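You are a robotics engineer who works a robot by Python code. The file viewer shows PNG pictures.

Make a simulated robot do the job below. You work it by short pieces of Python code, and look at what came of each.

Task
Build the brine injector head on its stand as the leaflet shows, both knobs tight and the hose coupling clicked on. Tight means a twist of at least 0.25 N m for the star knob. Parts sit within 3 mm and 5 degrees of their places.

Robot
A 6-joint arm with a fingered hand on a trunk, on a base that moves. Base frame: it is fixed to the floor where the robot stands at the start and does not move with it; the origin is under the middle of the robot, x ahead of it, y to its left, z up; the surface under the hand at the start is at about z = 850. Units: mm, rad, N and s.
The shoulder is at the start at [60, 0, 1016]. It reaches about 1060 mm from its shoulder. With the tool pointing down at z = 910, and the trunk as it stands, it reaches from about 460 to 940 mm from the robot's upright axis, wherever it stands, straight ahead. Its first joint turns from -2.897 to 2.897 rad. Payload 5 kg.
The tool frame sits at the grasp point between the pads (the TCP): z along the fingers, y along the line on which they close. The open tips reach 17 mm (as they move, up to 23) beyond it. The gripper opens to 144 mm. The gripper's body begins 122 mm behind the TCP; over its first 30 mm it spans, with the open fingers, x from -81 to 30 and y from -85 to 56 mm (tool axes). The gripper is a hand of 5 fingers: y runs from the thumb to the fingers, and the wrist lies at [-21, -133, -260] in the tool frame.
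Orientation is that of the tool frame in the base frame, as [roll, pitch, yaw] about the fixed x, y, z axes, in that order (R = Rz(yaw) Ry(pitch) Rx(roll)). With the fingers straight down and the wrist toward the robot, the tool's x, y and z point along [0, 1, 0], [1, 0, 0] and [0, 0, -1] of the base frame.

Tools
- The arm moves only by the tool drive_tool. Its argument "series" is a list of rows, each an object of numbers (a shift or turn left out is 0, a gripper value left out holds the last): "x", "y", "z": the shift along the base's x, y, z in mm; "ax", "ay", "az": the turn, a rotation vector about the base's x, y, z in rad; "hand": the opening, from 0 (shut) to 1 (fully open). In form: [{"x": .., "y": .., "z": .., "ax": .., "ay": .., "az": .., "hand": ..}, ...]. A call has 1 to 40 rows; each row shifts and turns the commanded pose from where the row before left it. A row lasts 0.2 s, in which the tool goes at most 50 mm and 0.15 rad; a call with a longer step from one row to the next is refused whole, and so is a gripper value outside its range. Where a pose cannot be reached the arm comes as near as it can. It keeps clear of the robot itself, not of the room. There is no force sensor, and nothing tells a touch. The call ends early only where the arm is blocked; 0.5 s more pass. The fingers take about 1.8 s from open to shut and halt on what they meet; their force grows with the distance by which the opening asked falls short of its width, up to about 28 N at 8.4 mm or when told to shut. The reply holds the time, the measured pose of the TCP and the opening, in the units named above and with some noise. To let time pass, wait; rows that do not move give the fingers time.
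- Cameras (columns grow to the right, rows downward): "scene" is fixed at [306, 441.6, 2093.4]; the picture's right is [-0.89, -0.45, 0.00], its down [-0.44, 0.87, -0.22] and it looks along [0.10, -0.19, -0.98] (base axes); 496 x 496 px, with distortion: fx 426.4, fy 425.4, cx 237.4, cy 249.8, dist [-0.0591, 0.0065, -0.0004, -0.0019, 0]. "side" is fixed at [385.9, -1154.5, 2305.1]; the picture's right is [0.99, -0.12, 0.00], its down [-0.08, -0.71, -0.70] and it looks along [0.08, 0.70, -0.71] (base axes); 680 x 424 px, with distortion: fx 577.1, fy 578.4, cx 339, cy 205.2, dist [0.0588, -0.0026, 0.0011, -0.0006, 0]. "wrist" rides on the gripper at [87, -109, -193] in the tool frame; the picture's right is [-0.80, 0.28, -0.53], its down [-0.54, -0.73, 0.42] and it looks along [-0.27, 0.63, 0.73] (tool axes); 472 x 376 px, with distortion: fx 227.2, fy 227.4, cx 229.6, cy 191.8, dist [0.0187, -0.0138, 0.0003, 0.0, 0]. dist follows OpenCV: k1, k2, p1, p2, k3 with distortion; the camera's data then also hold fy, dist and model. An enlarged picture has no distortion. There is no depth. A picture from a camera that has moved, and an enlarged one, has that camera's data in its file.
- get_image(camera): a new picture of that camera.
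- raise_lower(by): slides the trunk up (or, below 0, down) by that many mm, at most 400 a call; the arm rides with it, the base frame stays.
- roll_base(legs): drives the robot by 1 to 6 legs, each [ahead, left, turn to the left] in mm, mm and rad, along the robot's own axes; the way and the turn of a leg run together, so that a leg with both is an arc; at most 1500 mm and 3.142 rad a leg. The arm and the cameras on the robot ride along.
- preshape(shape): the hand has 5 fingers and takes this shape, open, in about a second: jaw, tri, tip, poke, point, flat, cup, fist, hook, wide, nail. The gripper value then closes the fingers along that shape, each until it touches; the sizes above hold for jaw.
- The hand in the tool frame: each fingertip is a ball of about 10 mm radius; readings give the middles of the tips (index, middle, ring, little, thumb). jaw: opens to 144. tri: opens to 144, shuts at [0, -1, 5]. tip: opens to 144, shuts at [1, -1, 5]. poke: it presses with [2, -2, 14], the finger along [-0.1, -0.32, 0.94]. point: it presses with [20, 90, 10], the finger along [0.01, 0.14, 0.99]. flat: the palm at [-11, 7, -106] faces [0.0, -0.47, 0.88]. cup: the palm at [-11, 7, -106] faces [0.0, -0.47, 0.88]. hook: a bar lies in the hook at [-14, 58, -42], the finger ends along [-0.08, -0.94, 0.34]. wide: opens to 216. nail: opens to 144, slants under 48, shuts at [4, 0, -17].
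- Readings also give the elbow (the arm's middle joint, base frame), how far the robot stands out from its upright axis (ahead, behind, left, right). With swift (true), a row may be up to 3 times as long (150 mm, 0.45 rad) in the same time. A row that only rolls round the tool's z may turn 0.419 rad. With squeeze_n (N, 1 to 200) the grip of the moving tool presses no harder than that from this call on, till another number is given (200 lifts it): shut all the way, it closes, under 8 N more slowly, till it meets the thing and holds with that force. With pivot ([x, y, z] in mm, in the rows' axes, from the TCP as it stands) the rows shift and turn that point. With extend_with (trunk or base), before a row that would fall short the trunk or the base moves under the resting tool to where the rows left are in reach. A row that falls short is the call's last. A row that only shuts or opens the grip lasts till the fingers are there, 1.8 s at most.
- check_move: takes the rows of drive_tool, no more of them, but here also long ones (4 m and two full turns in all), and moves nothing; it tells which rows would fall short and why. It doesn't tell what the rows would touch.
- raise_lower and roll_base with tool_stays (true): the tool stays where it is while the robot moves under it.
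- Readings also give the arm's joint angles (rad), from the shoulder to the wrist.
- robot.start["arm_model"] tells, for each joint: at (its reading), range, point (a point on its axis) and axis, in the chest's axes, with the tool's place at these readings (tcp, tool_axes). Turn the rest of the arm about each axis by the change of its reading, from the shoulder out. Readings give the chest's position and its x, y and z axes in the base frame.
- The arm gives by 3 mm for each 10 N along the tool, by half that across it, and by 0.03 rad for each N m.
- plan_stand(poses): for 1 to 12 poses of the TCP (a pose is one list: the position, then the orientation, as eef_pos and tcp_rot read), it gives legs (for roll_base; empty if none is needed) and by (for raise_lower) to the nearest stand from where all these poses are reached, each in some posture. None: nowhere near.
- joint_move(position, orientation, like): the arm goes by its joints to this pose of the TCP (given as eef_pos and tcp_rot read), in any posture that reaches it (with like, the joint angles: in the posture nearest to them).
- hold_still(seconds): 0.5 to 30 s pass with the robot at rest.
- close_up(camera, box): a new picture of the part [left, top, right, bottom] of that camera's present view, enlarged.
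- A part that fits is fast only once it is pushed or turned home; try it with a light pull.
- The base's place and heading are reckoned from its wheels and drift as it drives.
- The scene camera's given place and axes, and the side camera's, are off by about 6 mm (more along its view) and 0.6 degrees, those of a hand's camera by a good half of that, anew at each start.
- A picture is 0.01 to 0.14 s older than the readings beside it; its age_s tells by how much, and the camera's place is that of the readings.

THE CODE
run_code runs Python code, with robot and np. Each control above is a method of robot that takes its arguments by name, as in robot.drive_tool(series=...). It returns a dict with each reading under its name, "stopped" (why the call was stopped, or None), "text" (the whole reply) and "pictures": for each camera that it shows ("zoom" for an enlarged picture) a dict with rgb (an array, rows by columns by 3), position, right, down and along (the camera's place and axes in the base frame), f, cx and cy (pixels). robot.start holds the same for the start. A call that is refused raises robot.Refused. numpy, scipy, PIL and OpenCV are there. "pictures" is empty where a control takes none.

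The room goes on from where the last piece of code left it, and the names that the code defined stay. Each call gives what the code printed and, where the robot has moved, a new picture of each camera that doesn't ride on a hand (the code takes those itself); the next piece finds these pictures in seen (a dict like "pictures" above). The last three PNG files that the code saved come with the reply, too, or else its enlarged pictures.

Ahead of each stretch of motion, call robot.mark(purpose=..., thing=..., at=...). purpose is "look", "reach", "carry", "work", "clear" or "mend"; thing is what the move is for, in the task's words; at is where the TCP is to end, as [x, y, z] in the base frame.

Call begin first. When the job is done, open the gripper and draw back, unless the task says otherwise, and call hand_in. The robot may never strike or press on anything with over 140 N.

Request:
begin()

```text
The code runs in /workdir/runs/start0.
t: 0.0
eef_pos: [335.2, 339.0, 1177.1]
tcp_rot: [3.141, 0.002, 1.571]
width: 143.4
shape: jaw
fingertips: [[8.4, 81.2, 5.0], [-16.6, 81.5, 6.2], [-38.8, 82.9, 0.3], [-60.4, 80.0, -25.5], [-0.7, -83.3, 3.3]]
joint angles: [-1.147, -0.281, 0.0, 1.773, -1.091, 1.658, 0.681]
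elbow: [36.6, -53.3, 1367.9]
trunk travel left (down, up): [-425.0, 165.0]
robot x, y, heading: [-1.9, 0.8, -0.003]
stands out: [443.0, 319.0, 443.0, 319.0]
chest position: [-0.3, 1.0, 1015.5]
chest axes: [[1.0, 0.0, 0.0], [0.0, 1.0, -0.001], [0.0, 0.001, 1.0]]
at 0 s; pictures: scene, side
```

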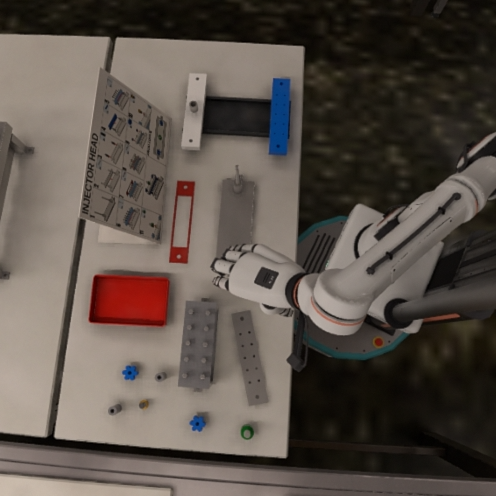

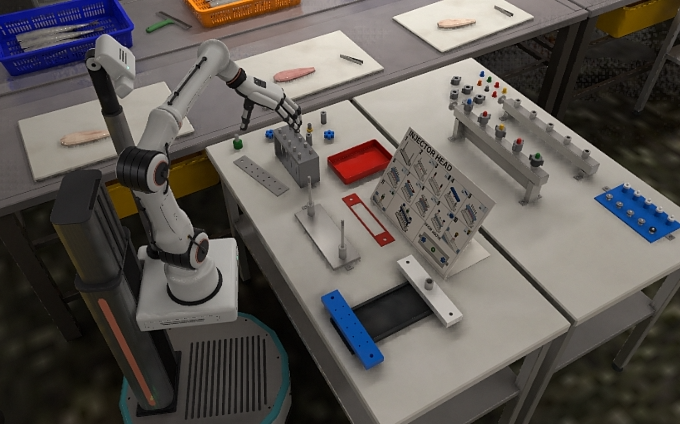

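```python
from PIL import Image
import json
print({k:(v if k!='pictures' else list(v)) for k,v in robot.start.items()})
def save(p,name,scale=1):
    im=Image.fromarray(np.asarray(p['rgb']).astype('uint8'))
    if scale!=1: im=im.resize((int(im.width*scale),int(im.height*scale)),Image.LANCZOS)
    im.save(name)
r=robot.close_up(camera='side',box=[365,120,505,285]); 
print(r['text'])
z=r['pictures']['zoom']; print({k:v for k,v in z.items() if k!='rgb'}, z['rgb'].shape)
save(z,'a.png')
r=robot.close_up(camera='scene',box=[70,60,190,250]); z=r['pictures']['zoom'];save(z,'b.png');print(z['rgb'].shape)
```

```text
{'stopped': None, 'text': 't: 0.0\neef_pos: [335.2, 339.0, 1177.1]\ntcp_rot: [3.141, 0.002, 1.571]\nwidth: 143.4\nshape: jaw\nfingertips: [[8.4, 81.2, 5.0], [-16.6, 81.5, 6.2], [-38.8, 82.9, 0.3], [-60.4, 80.0, -25.5], [-0.7, -83.3, 3.3]]\njoint angles: [-1.147, -0.281, 0.0, 1.773, -1.091, 1.658, 0.681]\nelbow: [36.6, -53.3, 1367.9]\ntrunk travel left (down, up): [-425.0, 165.0]\nrobot x, y, heading: [-1.9, 0.8, -0.003]\nstands out: [443.0, 319.0, 443.0, 319.0]\nchest position: [-0.3, 1.0, 1015.5]\nchest axes: [[1.0, 0.0, 0.0], [0.0, 1.0, -0.001], [0.0, 0.001, 1.0]]', 't': 0.0, 'eef_pos': [335.2, 339.0, 1177.1], 'tcp_rot': [3.141, 0.002, 1.571], 'width': 143.4, 'shape': 'jaw', 'fingertips': [[8.4, 81.2, 5.0], [-16.6, 81.5, 6.2], [-38.8, 82.9, 0.3], [-60.4, 80.0, -25.5], [-0.7, -83.3, 3.3]], 'joint angles': [-1.147, -0.281, 0.0, 1.773, -1.091, 1.658, 0.681], 'elbow': [36.6, -53.3, 1367.9], 'trunk travel left (down, up)': [-425.0, 165.0], 'robot x, y, heading': [-1.9, 0.8, -0.003], 'stands out': [443.0, 319.0, 443.0, 319.0], 'chest position': [-0.3, 1.0, 1015.5], 'chest axes': [[1.0, 0.0, 0.0], [0.0, 1.0, -0.001], [0.0, 0.001, 1.0]], 'pictures': ['scene', 'wrist', 'side'],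 'arm_model': {'at': [-1.14703, -0.2803, 0.0, 1.77413, -1.09153, 1.65719, 0.68138], 'range': [[-2.86234, 2.86234], [-1.46608, 2.05949], [0.0, 0.0], [0.03491, 2.56563], [-2.86234, 2.86234], [-2.86234, 2.86234], [-3.00197, 3.00197]], 'point': [[60.0, -0.9, -171.4], [60.0, -1.0, 0.2], [47.9, -27.9, 102.2], [35.2, -56.3, 350.9], [87.8, 60.2, 400.2], [202.2, 313.8, 421.9], [244.3, 313.8, 366.0]], 'axis': [[0.0, 0.001, -1.0], [-0.9116, 0.4112, 0.0004], [0.0, 0.0, 0.0], [-0.9116, 0.4112, 0.0004], [0.4099, 0.9088, 0.0778], [-0.1346, 0.6733, -0.727], [0.6019, 0.0009, -0.7986]], 'slides': [False, False, False, False, False, False, False], 'tcp': [335.5, 335.3, 161.7], 'tool_axes': [[-0.0002, 1.0, 0.001], [1.0, 0.0002, 0.0001], [0.0001, 0.001, -1.0]]}}
2.58 times; it has an f, cx and cy of its own
{'position': array([  385.9, -1154.5,  2305.1]), 'right': array([ 0.9931, -0.1174,  0.    ]), 'down': array([-0.0837, -0.708 , -0.7012]), 'along': array([ 0.0823,  0.6964, -0.7129]), 'f': 1486.1, 'cx': 93.7, 'cy': 218.5, 'age_s': 0.069} (423, 680, 3)
(496, 496, 3)
at 0 s; pictures: a.png, b.png
```

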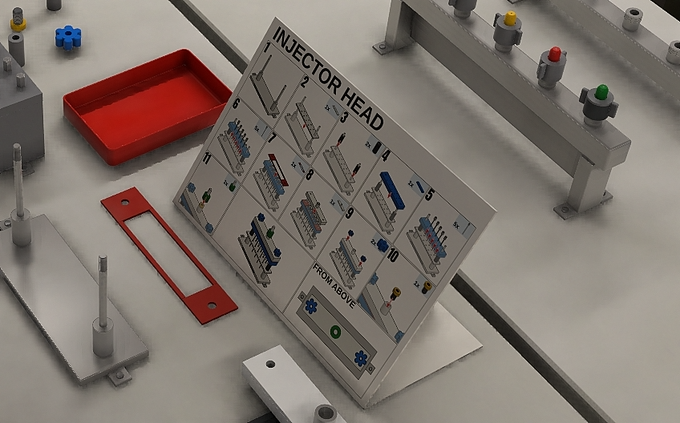

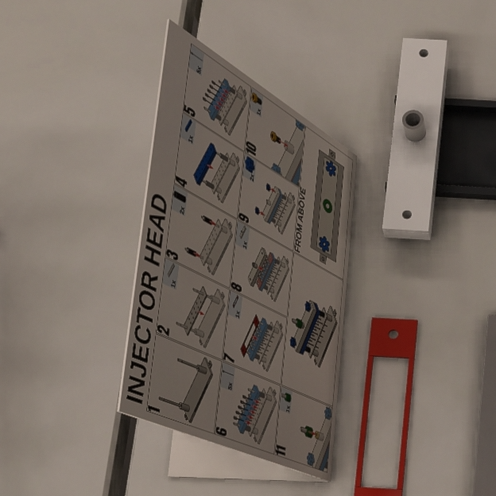

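```python
import cv2
def cu(cam,box):
    r=robot.close_up(camera=cam,box=box); return r['pictures']['zoom']
def proj(p,P):
    P=np.atleast_2d(np.array(P,float))-p['position']
    x=P@p['right'];y=P@p['down'];z=P@p['along']
    u=x/z;v=y/z
    if 'dist' in p and p['dist'] is not None:
        k1,k2,p1,p2,k3=p['dist']; r2=u*u+v*v; s=1+k1*r2+k2*r2**2+k3*r2**3
        u,v=u*s+2*p1*u*v+p2*(r2+2*u*u), v*s+p1*(r2+2*v*v)+2*p2*u*v
    return np.c_[p['f']*u+p['cx'],p.get('fy',p['f'])*v+p['cy']]
def ray(p,uv):
    u=(uv[0]-p['cx'])/p['f'];v=(uv[1]-p['cy'])/p.get('fy',p['f'])
    if 'dist' in p and p['dist'] is not None:
        k1,k2,p1,p2,k3=p['dist']; u0,v0=u,v
        for i in range(20):
            r2=u*u+v*v; s=1+k1*r2+k2*r2**2+k3*r2**3
            u,v=(u0-2*p1*u*v-p2*(r2+2*u*u))/s,(v0-p1*(r2+2*v*v)-2*p2*u*v)/s
    d=p['along']+u*p['right']+v*p['down']
    return np.array(p['position'],float),d/np.linalg.norm(d)
def onz(p,uv,z):
    o,d=ray(p,uv); return o+d*(z-o[2])/d[2]
def tri(*obs):
    A=np.zeros((3,3));b=np.zeros(3);R=[]
    for p,uv in obs:
        o,d=ray(p,uv);M=np.eye(3)-np.outer(d,d);A+=M;b+=M@o;R.append((o,M))
    X=np.linalg.solve(A,b)
    return X,[float(np.linalg.norm(M@(X-o))) for o,M in R]
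S0=robot.start['pictures']
for k,p in S0.items(): print(k,{a:b for a,b in p.items() if a!='rgb'})
sideL=cu('side',[365,120,505,285]); sceneL=cu('scene',[70,60,190,250])
cs={'TL':((275,17),(120,412)),'TR':((496,211),(169,21)),'BR':((361,404),(354,158)),'BL':((174,203),(329,480))}
C={}
for k,(a,b) in cs.items():
    C[k],e=tri((sideL,a),(sceneL,b));print(k,C[k],e)
save(S0['wrist'],'w.png',2)
z=cu('side',[385,125,498,195]);print(z['rgb'].shape,z['f']);save(z,'a.png',2)
z=cu('scene',[80,150,162,232]);print(z['rgb'].shape,z['f']);save(z,'b.png',2)
```

```text
scene {'position': array([ 306. ,  441.6, 2093.4]), 'right': array([-0.8947, -0.4466,  0.    ]), 'down': array([-0.4359,  0.8732, -0.2177]), 'along': array([ 0.0973, -0.1948, -0.976 ]), 'f': 426.4, 'cx': 237.4, 'cy': 249.8, 'fy': 425.4, 'dist': array([-0.0591,  0.0065, -0.0004, -0.0019,  0.    ]), 'model': 'radial', 'age_s': 0.057}
wrist {'position': array([ 225. ,  424.7, 1370. ]), 'right': array([ 0.2829, -0.7959,  0.5352]), 'down': array([-0.7254, -0.5426, -0.4236]), 'along': array([ 0.6276, -0.2684, -0.7308]), 'f': 227.2, 'cx': 229.6, 'cy': 191.8, 'fy': 227.4, 'dist': array([ 0.0187, -0.0138,  0.0003,  0.    ,  0.    ]), 'model': 'radial', 'age_s': 0.039}
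side {'position': array([  385.9, -1154.5,  2305.1]), 'right': array([ 0.9931, -0.1174,  0.    ]), 'down': array([-0.0837, -0.708 , -0.7012]), 'along': array([ 0.0823,  0.6964, -0.7129]), 'f': 577.1, 'cx': 339.0, 'cy': 205.2, 'fy': 578.4, 'dist': array([ 0.0588, -0.0026,  0.0011, -0.0006,  0.    ]), 'model': 'radial', 'age_s': 0.069}
TL [ 791.72179701  344.56146447 1110.21496938] [9.171208419927376, 9.17120841992724]
TR [ 965.0254238   -37.18124349 1112.20710523] [10.910820626884034, 10.910820626884176]
BR [827.00785718 -96.3120443  856.61456495] [11.66617001766246, 11.666170017662475]
BL [656.73187541 280.56182655 849.63959238] [11.266745827507895, 11.266745827507771]
(423, 680, 3) 3489.7
(496, 496, 3) 2536.8
at 0 s; pictures: w.png, a.png, b.png
```

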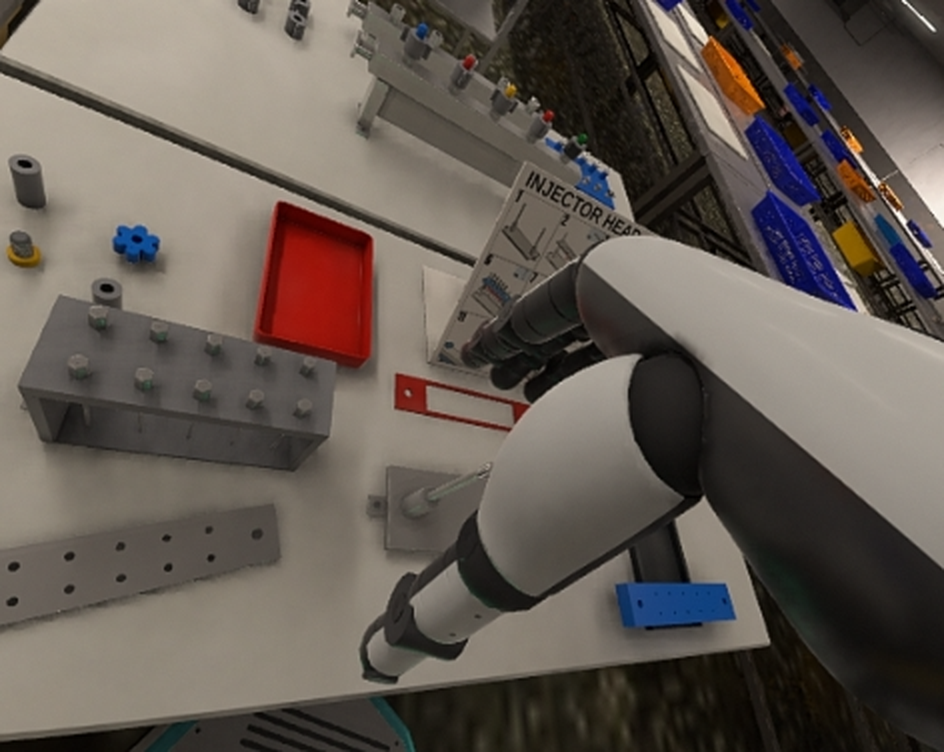

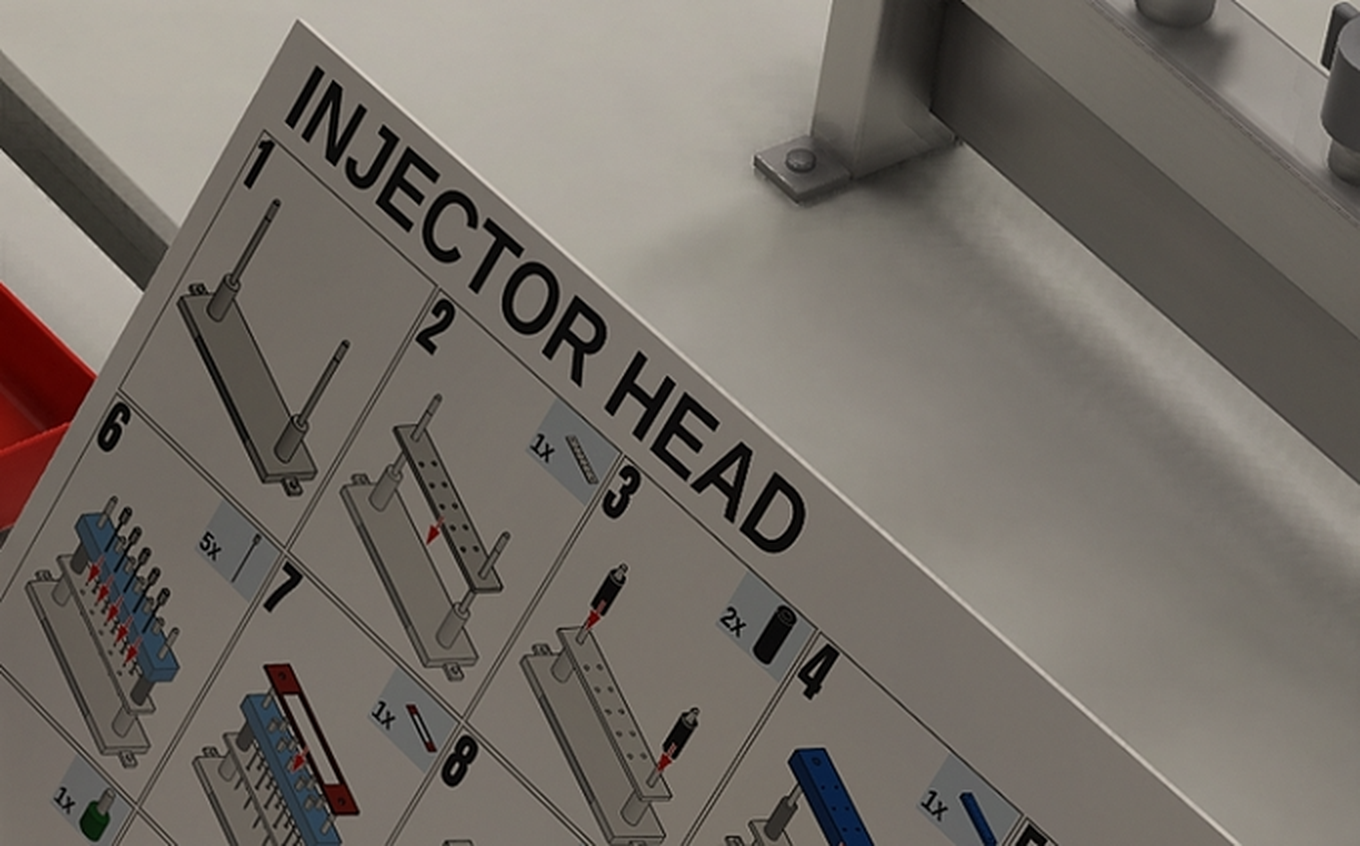

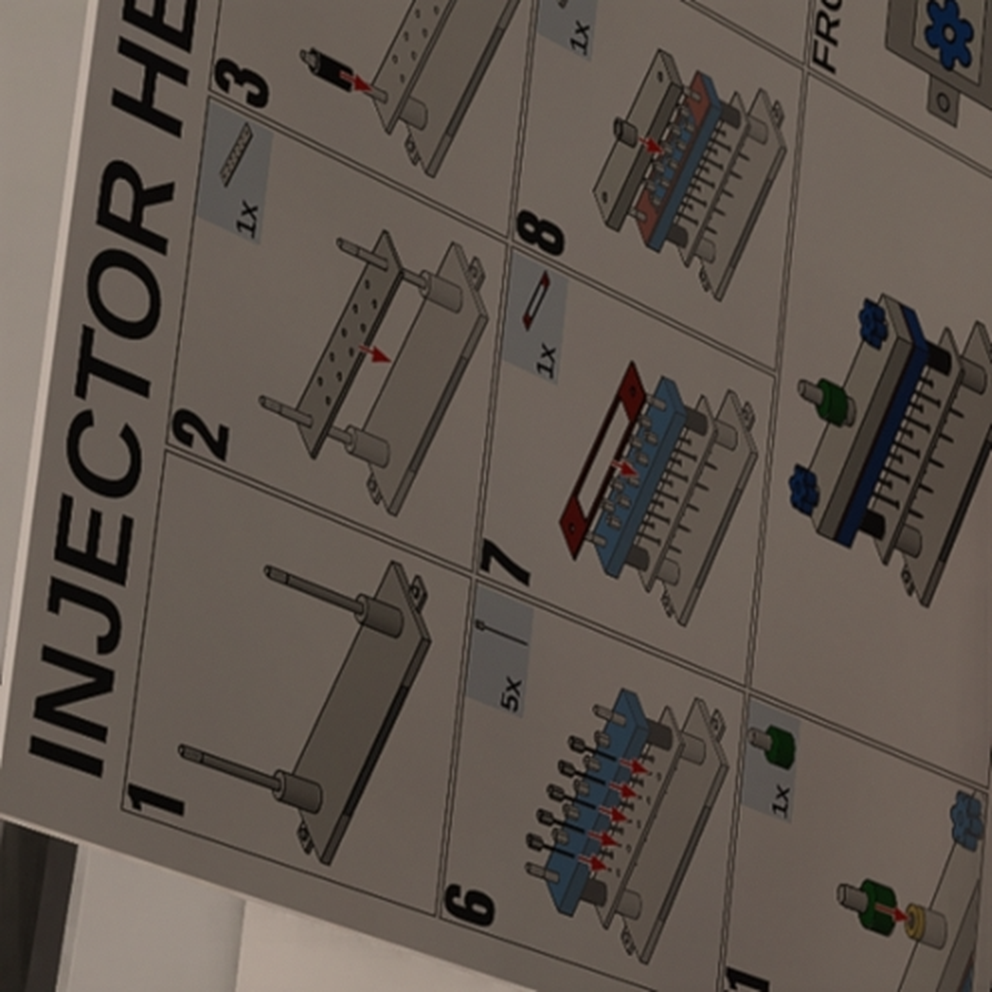

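```python
def tiles(cam,box,w,h):
    T=[]
    xs=np.arange(box[0],box[2],w*0.85); ys=np.arange(box[1],box[3],h*0.85)
    for x in xs:
        for y in ys:
            T.append(cu(cam,[int(x),int(y),int(x)+w,int(y)+h]))
    return T
def sample(T,P):
    sh=P.shape[:2];Pf=P.reshape(-1,3)
    acc=np.zeros(sh+(3,));W=np.zeros(sh)
    for t in T:
        uv=proj(t,Pf).reshape(sh+(2,)).astype('float32')
        H,Wd=t['rgb'].shape[:2]
        w=np.clip(np.minimum(np.minimum(uv[...,0],Wd-1-uv[...,0]),np.minimum(uv[...,1],H-1-uv[...,1])),0,30)
        im=cv2.remap(np.asarray(t['rgb']).astype('float32'),uv[...,0],uv[...,1],cv2.INTER_CUBIC)
        acc+=im*w[...,None];W+=w
    return acc/np.maximum(W,1e-6)[...,None]
Tside=tiles('side',[365,120,500,285],113,70)
Tscene=tiles('scene',[72,60,185,250],82,82)
def rect(T,ref,corners,Wd=2400,H=1700):
    Hm=cv2.getPerspectiveTransform(np.float32([[0,0],[Wd,0],[Wd,H],[0,H]]),np.float32(corners))
    g=np.stack(np.meshgrid(np.arange(Wd),np.arange(H)),-1).astype('float32')
    uv=cv2.perspectiveTransform(g.reshape(-1,1,2),Hm).reshape(H,Wd,2)
    P=ref['position']+1000*(ref['along']+((uv[...,0]-ref['cx'])/ref['f'])[...,None]*ref['right']+((uv[...,1]-ref['cy'])/ref['f'])[...,None]*ref['down'])
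    return sample(T,P)
A=rect(Tside,sideL,[cs[k][0] for k in ['TL','TR','BR','BL']])
B=rect(Tscene,sceneL,[cs[k][1] for k in ['TL','TR','BR','BL']])
def sv(a,name,gain=1.0):
    Image.fromarray(np.clip(a*gain,0,255).astype('uint8')).save(name)
sv(A[200:1200,:1450],'a.png',1.7);sv(A[200:1200,950:],'b.png',1.7);sv(A[1100:],'c.png',1.7)
```

```text
at 0 s; pictures: a.png, b.png
```

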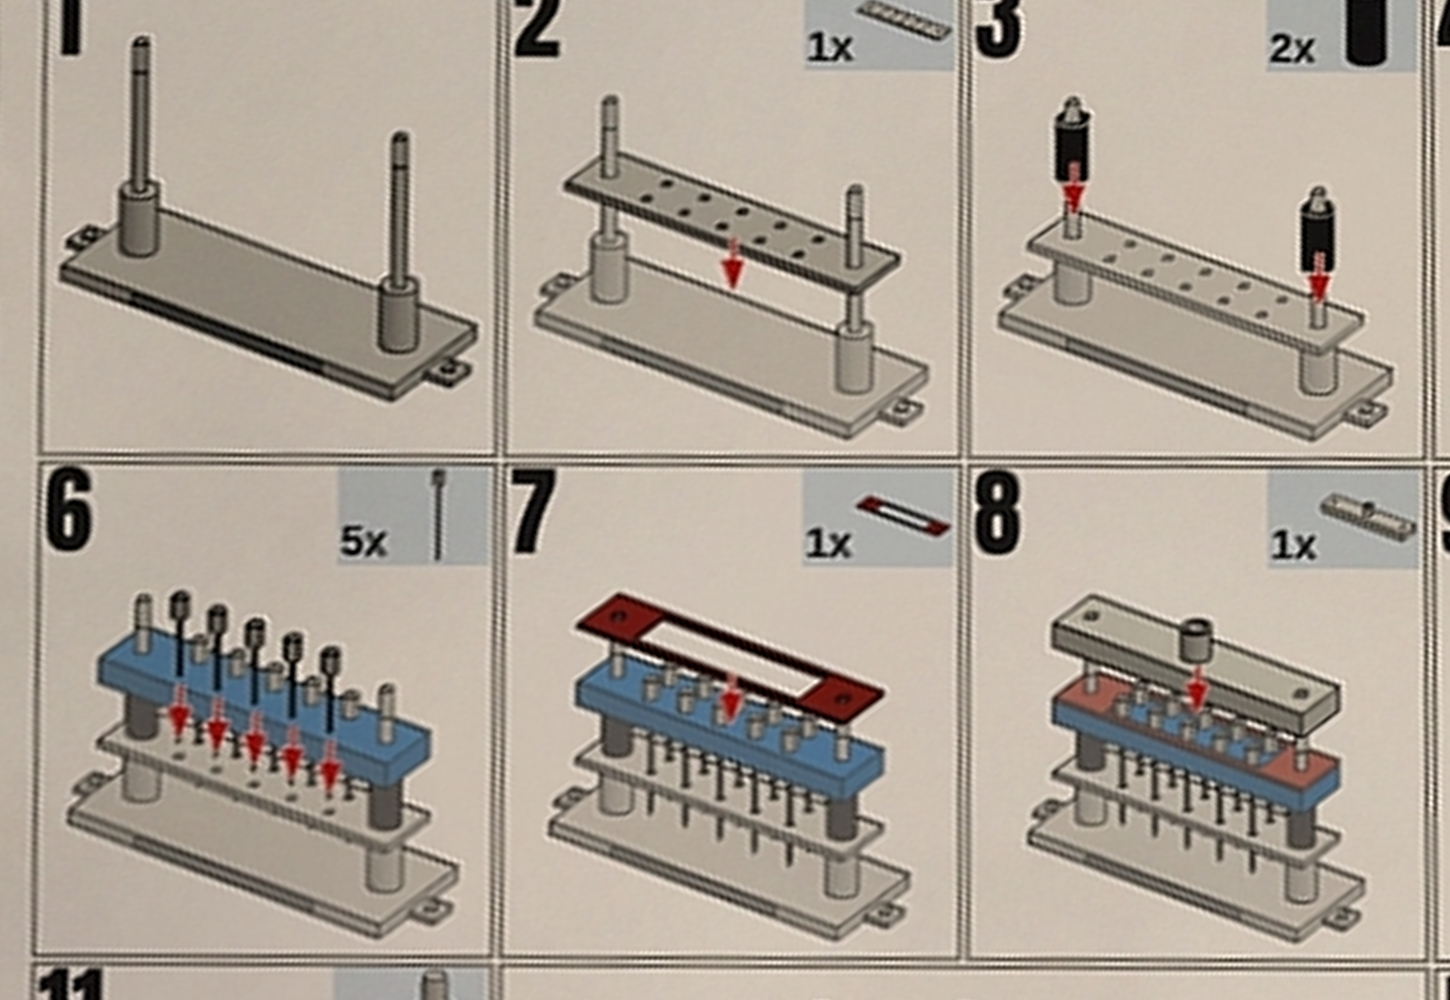

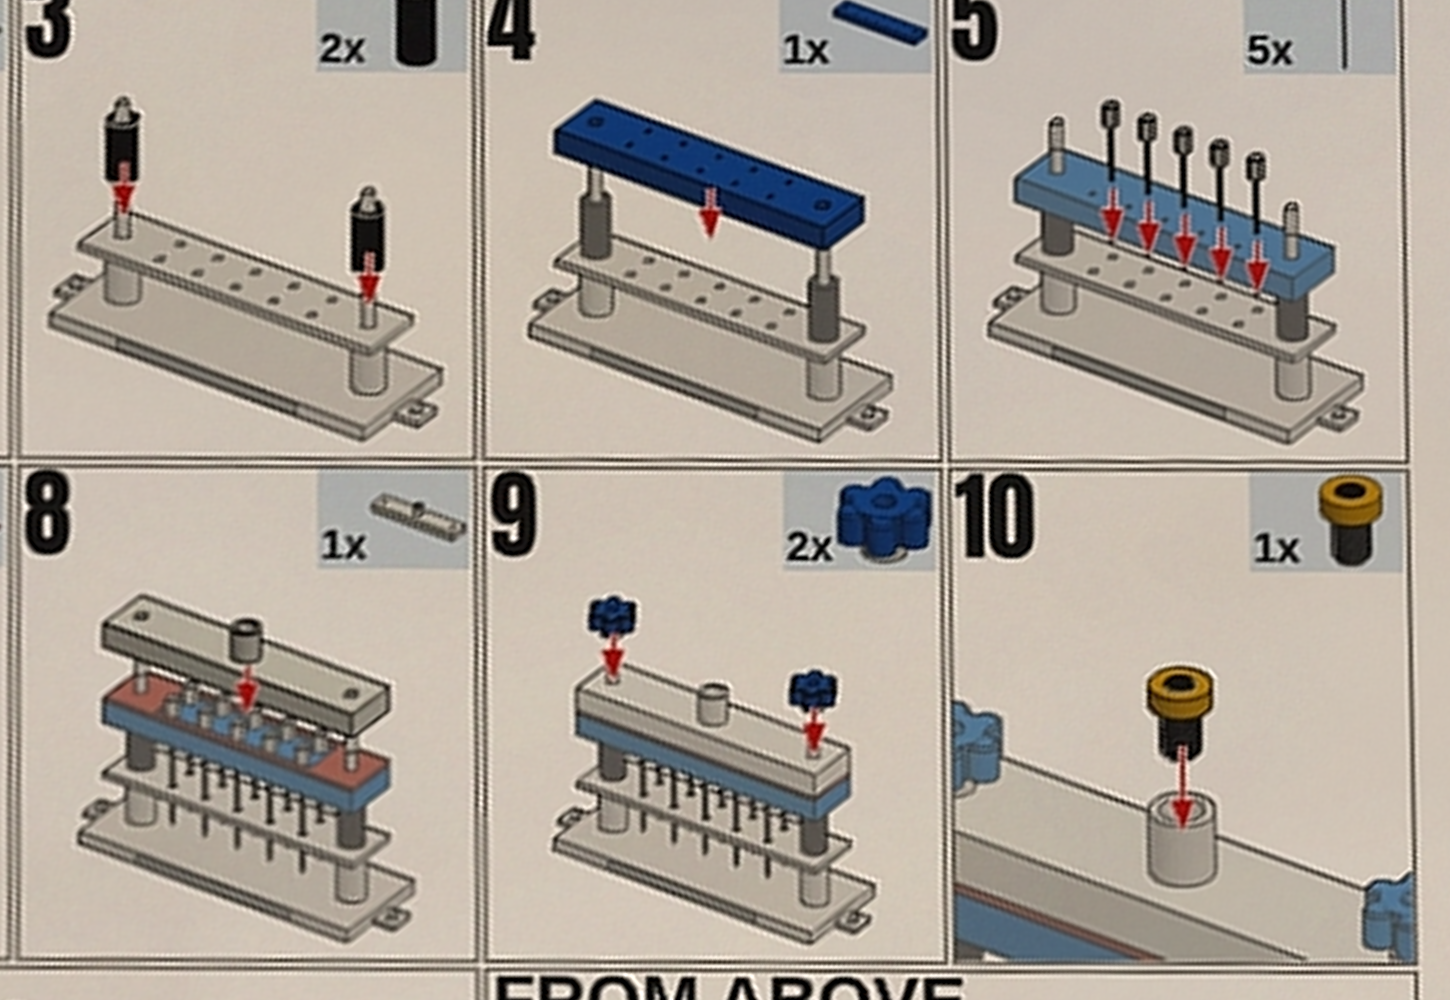

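```python
sv(A[1120:,:1500],'a1.png',1.7);sv(A[1120:,1300:],'a2.png',1.7)
z=cu('side',[215,95,345,205]);save(z,'a3.png',2)
```

```text
at 0 s; pictures: a1.png, a2.png, a3.png
```

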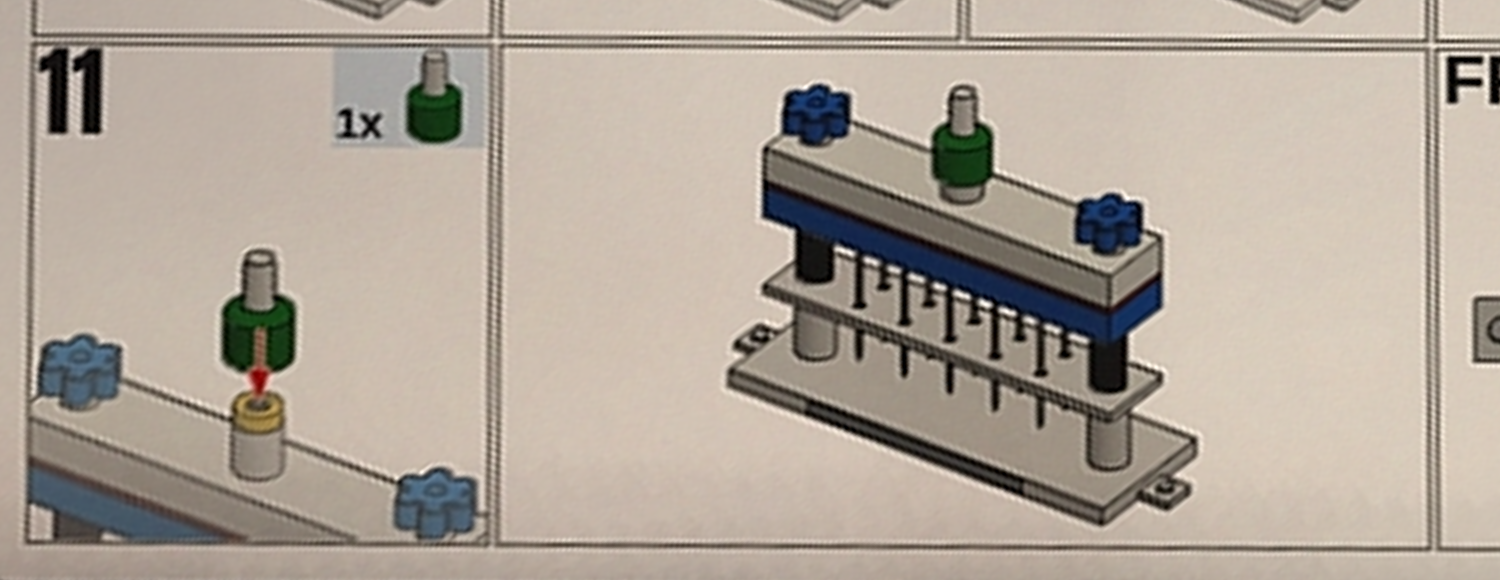

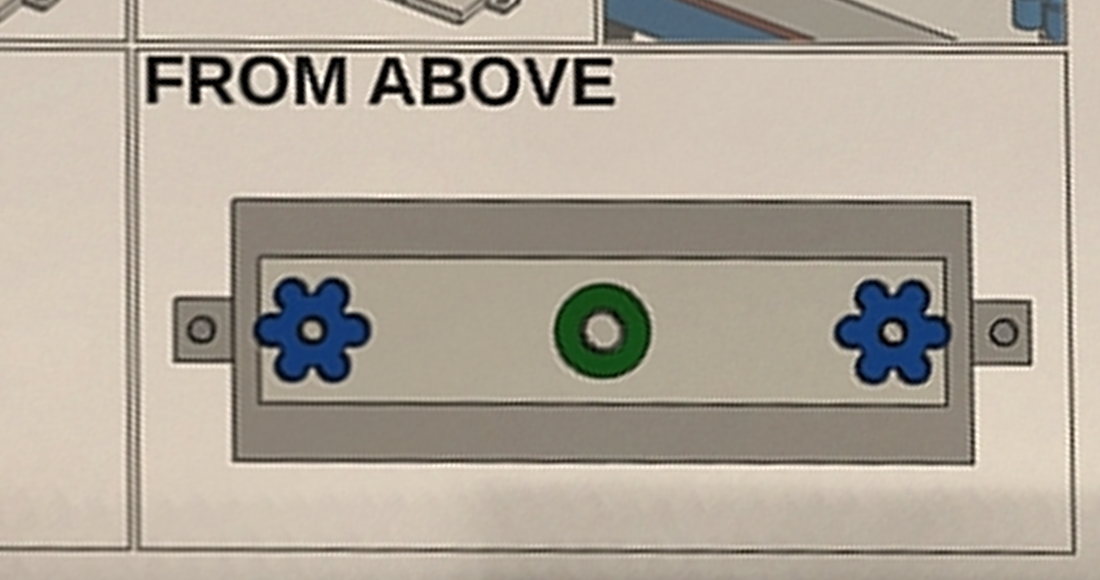

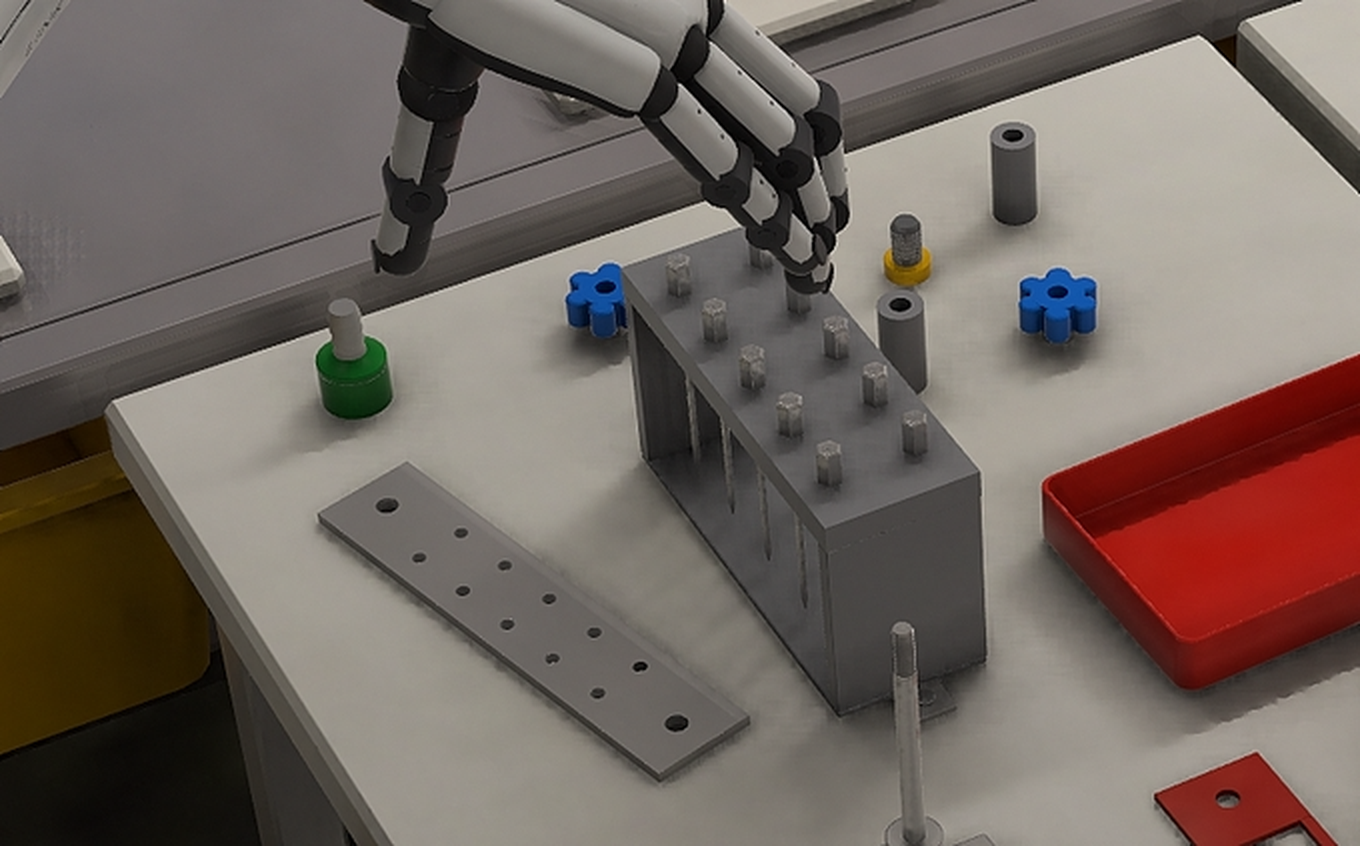

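```python
z=cu('side',[285,170,398,275]);save(z,'a1.png',2)
z=cu('side',[315,250,470,372]);save(z,'a2.png',2)
z=cu('scene',[95,280,275,460]);save(z,'a3.png',2)
```

```text
at 0 s; pictures: a1.png, a2.png, a3.png
```

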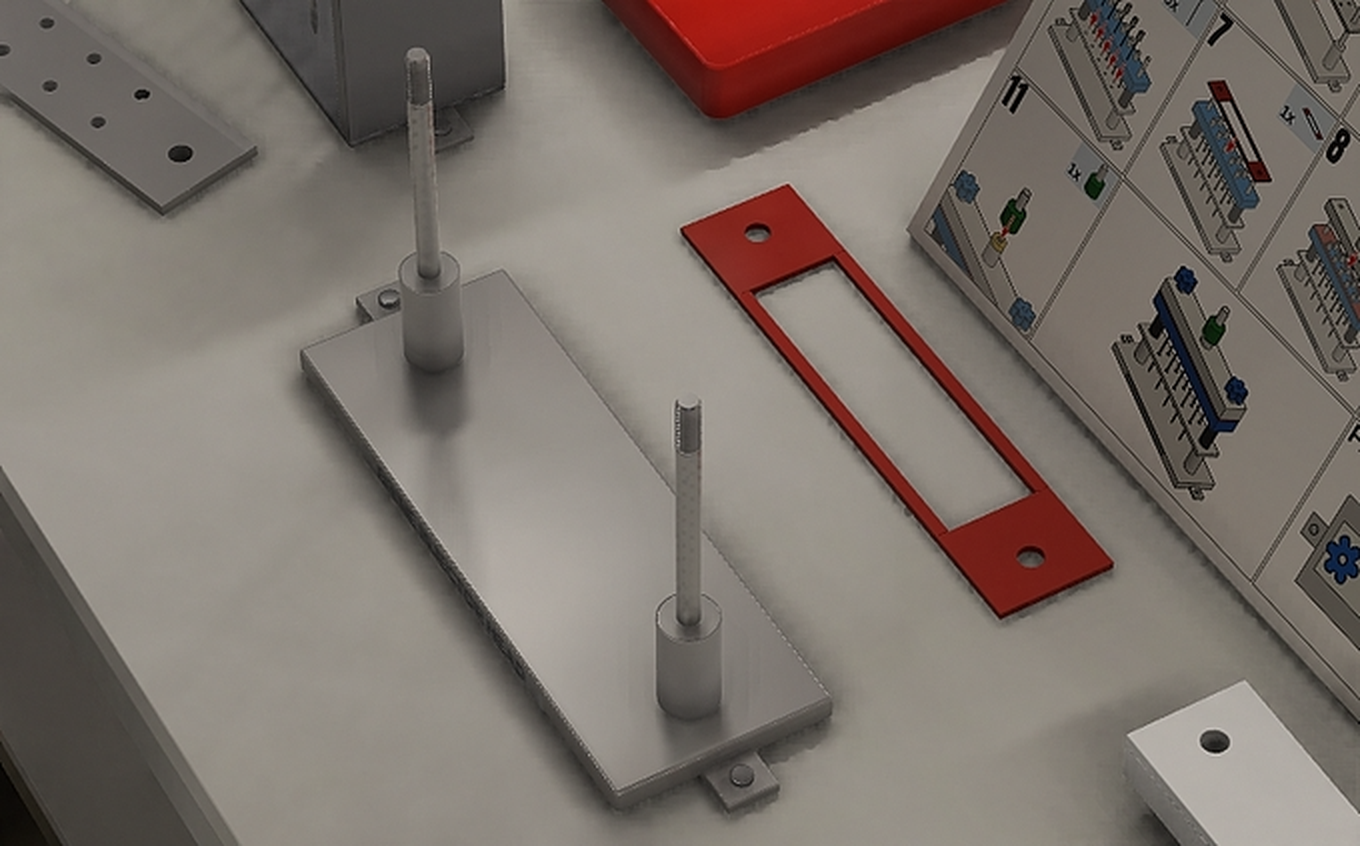

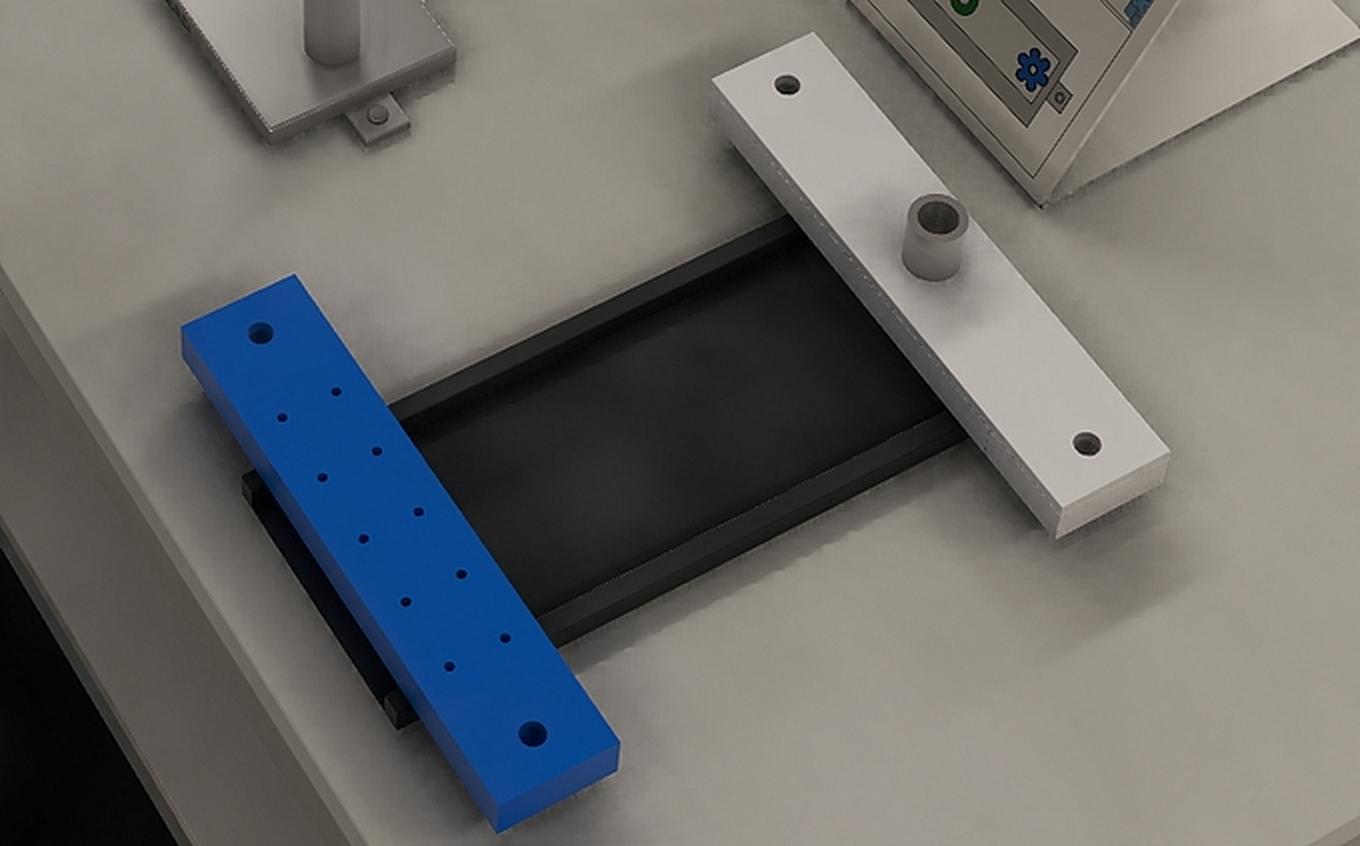

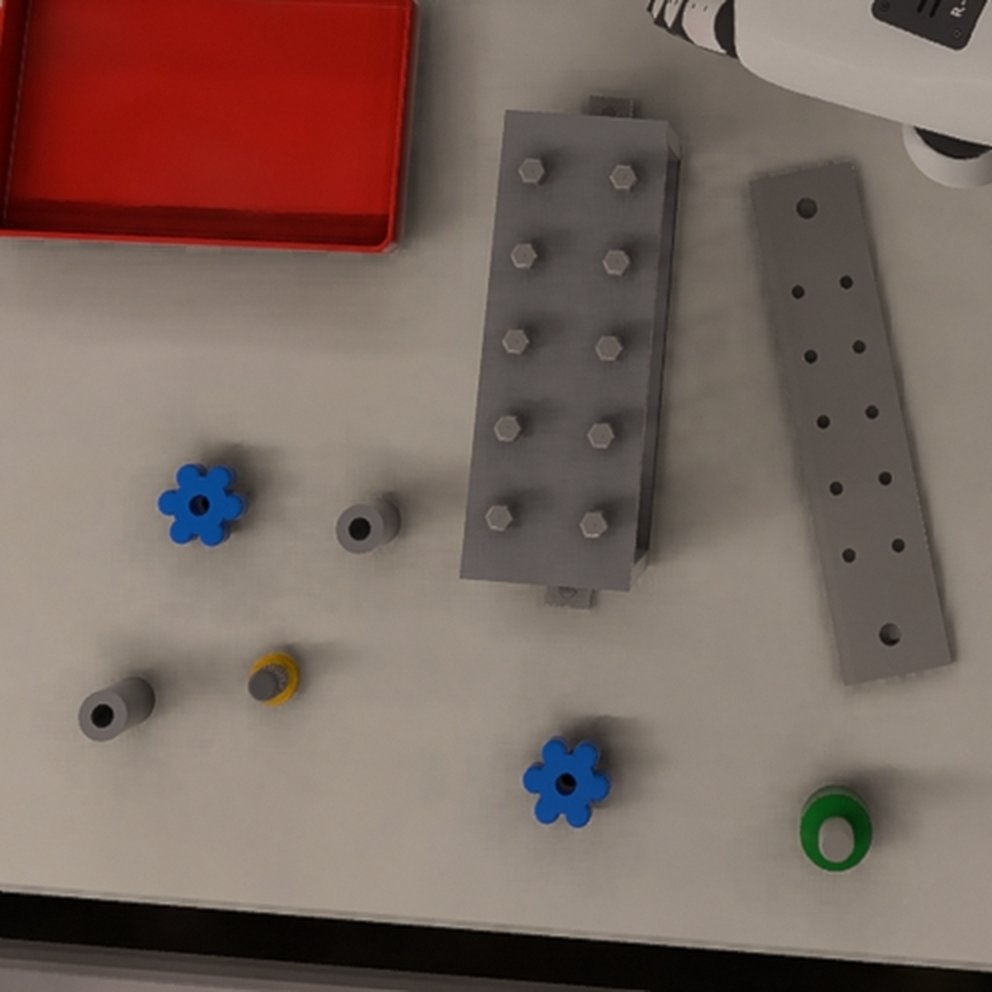

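```python
import time
t0=time.time()
for i in range(6):
    r=robot.get_image(camera='wrist')
    print({k:v for k,v in r.items() if k not in('pictures',)})
    print({a:b for a,b in r['pictures']['wrist'].items() if a in('position','right','down','along')})
print(time.time()-t0)
def mosaic(cam,box,k=6):
    w,h={'scene':(82,82),'side':(113,70),'wrist':(78,62)}[cam]
    T=tiles(cam,box,w,h)
    base=T[0]; ref=robot.get_image(camera=cam)['pictures'][cam]
    cs_=[ray(ref,uv)[1] for uv in [(box[0],box[1]),(box[2],box[1]),(box[2],box[3]),(box[0],box[3])]]
    us=[(d@ref['right'])/(d@ref['along']) for d in cs_]; vs=[(d@ref['down'])/(d@ref['along']) for d in cs_]
    f=ref['f']*k
    M=dict(position=ref['position'],right=ref['right'],down=ref['down'],along=ref['along'],f=f,cx=-min(us)*f,cy=-min(vs)*f)
    Wd=int((max(us)-min(us))*f);H=int((max(vs)-min(vs))*f)
    acc=np.zeros((H,Wd,3),'float32');W=np.zeros((H,Wd),'float32')
    for t in T:
        s=f/t['f']; Aff=np.float32([[s,0,M['cx']-s*t['cx']],[0,s,M['cy']-s*t['cy']]])
        hh,ww=t['rgb'].shape[:2]
        wt=np.minimum(np.minimum(np.arange(hh),hh-1-np.arange(hh))[:,None],np.minimum(np.arange(ww),ww-1-np.arange(ww))[None]).clip(0,30).astype('float32')
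        im=cv2.warpAffine(np.asarray(t['rgb']).astype('float32'),Aff,(Wd,H),flags=cv2.INTER_CUBIC,borderMode=cv2.BORDER_REPLICATE)
        w_=cv2.warpAffine(wt,Aff,(Wd,H))
        acc+=im*w_[...,None];W+=w_
    M['rgb']=np.clip(acc/np.maximum(W,1e-6)[...,None],0,255)
    return M
Msc=mosaic('scene',[80,60,310,455]); Msi=mosaic('side',[200,95,480,380])
print(Msc['rgb'].shape,Msi['rgb'].shape,time.time()-t0)
sv(Msc['rgb'][:1250],'a1.png',1.3);sv(Msc['rgb'][1250:],'a2.png',1.3);sv(Msi['rgb'],'a3.png',1.3)
```

```text
{'stopped': None, 'text': 'taken', 'taken': ''}
{'position': array([ 225. ,  424.7, 1370. ]), 'right': array([ 0.2829, -0.7959,  0.5352]), 'down': array([-0.7254, -0.5426, -0.4236]), 'along': array([ 0.6276, -0.2684, -0.7308])}
{'stopped': None, 'text': 'taken', 'taken': ''}
{'position': array([ 225. ,  424.7, 1370. ]), 'right': array([ 0.2829, -0.7959,  0.5352]), 'down': array([-0.7254, -0.5426, -0.4236]), 'along': array([ 0.6276, -0.2684, -0.7308])}
{'stopped': None, 'text': 'taken', 'taken': ''}
{'position': array([ 225. ,  424.7, 1370. ]), 'right': array([ 0.2829, -0.7959,  0.5352]), 'down': array([-0.7254, -0.5426, -0.4236]), 'along': array([ 0.6276, -0.2684, -0.7308])}
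{'stopped': None, 'text': 'taken', 'taken': ''}
{'position': array([ 225. ,  424.7, 1370. ]), 'right': array([ 0.2829, -0.7959,  0.5352]), 'down': array([-0.7254, -0.5426, -0.4236]), 'along': array([ 0.6276, -0.2684, -0.7308])}
{'stopped': None, 'text': 'taken', 'taken': ''}
{'position': array([ 225. ,  424.7, 1370. ]), 'right': array([ 0.2829, -0.7959,  0.5352]), 'down': array([-0.7254, -0.5426, -0.4236]), 'along': array([ 0.6276, -0.2684, -0.7308])}
{'stopped': None, 'text': 'taken', 'taken': ''}
{'position': array([ 225. ,  424.7, 1370. ]), 'right': array([ 0.2829, -0.7959,  0.5352]), 'down': array([-0.7254, -0.5426, -0.4236]), 'along': array([ 0.6276, -0.2684, -0.7308])}
4.27805757522583
(2422, 1406, 3) (1693, 1671, 3) 52.69012498855591
at 0 s; pictures: a1.png, a2.png, a3.png
```

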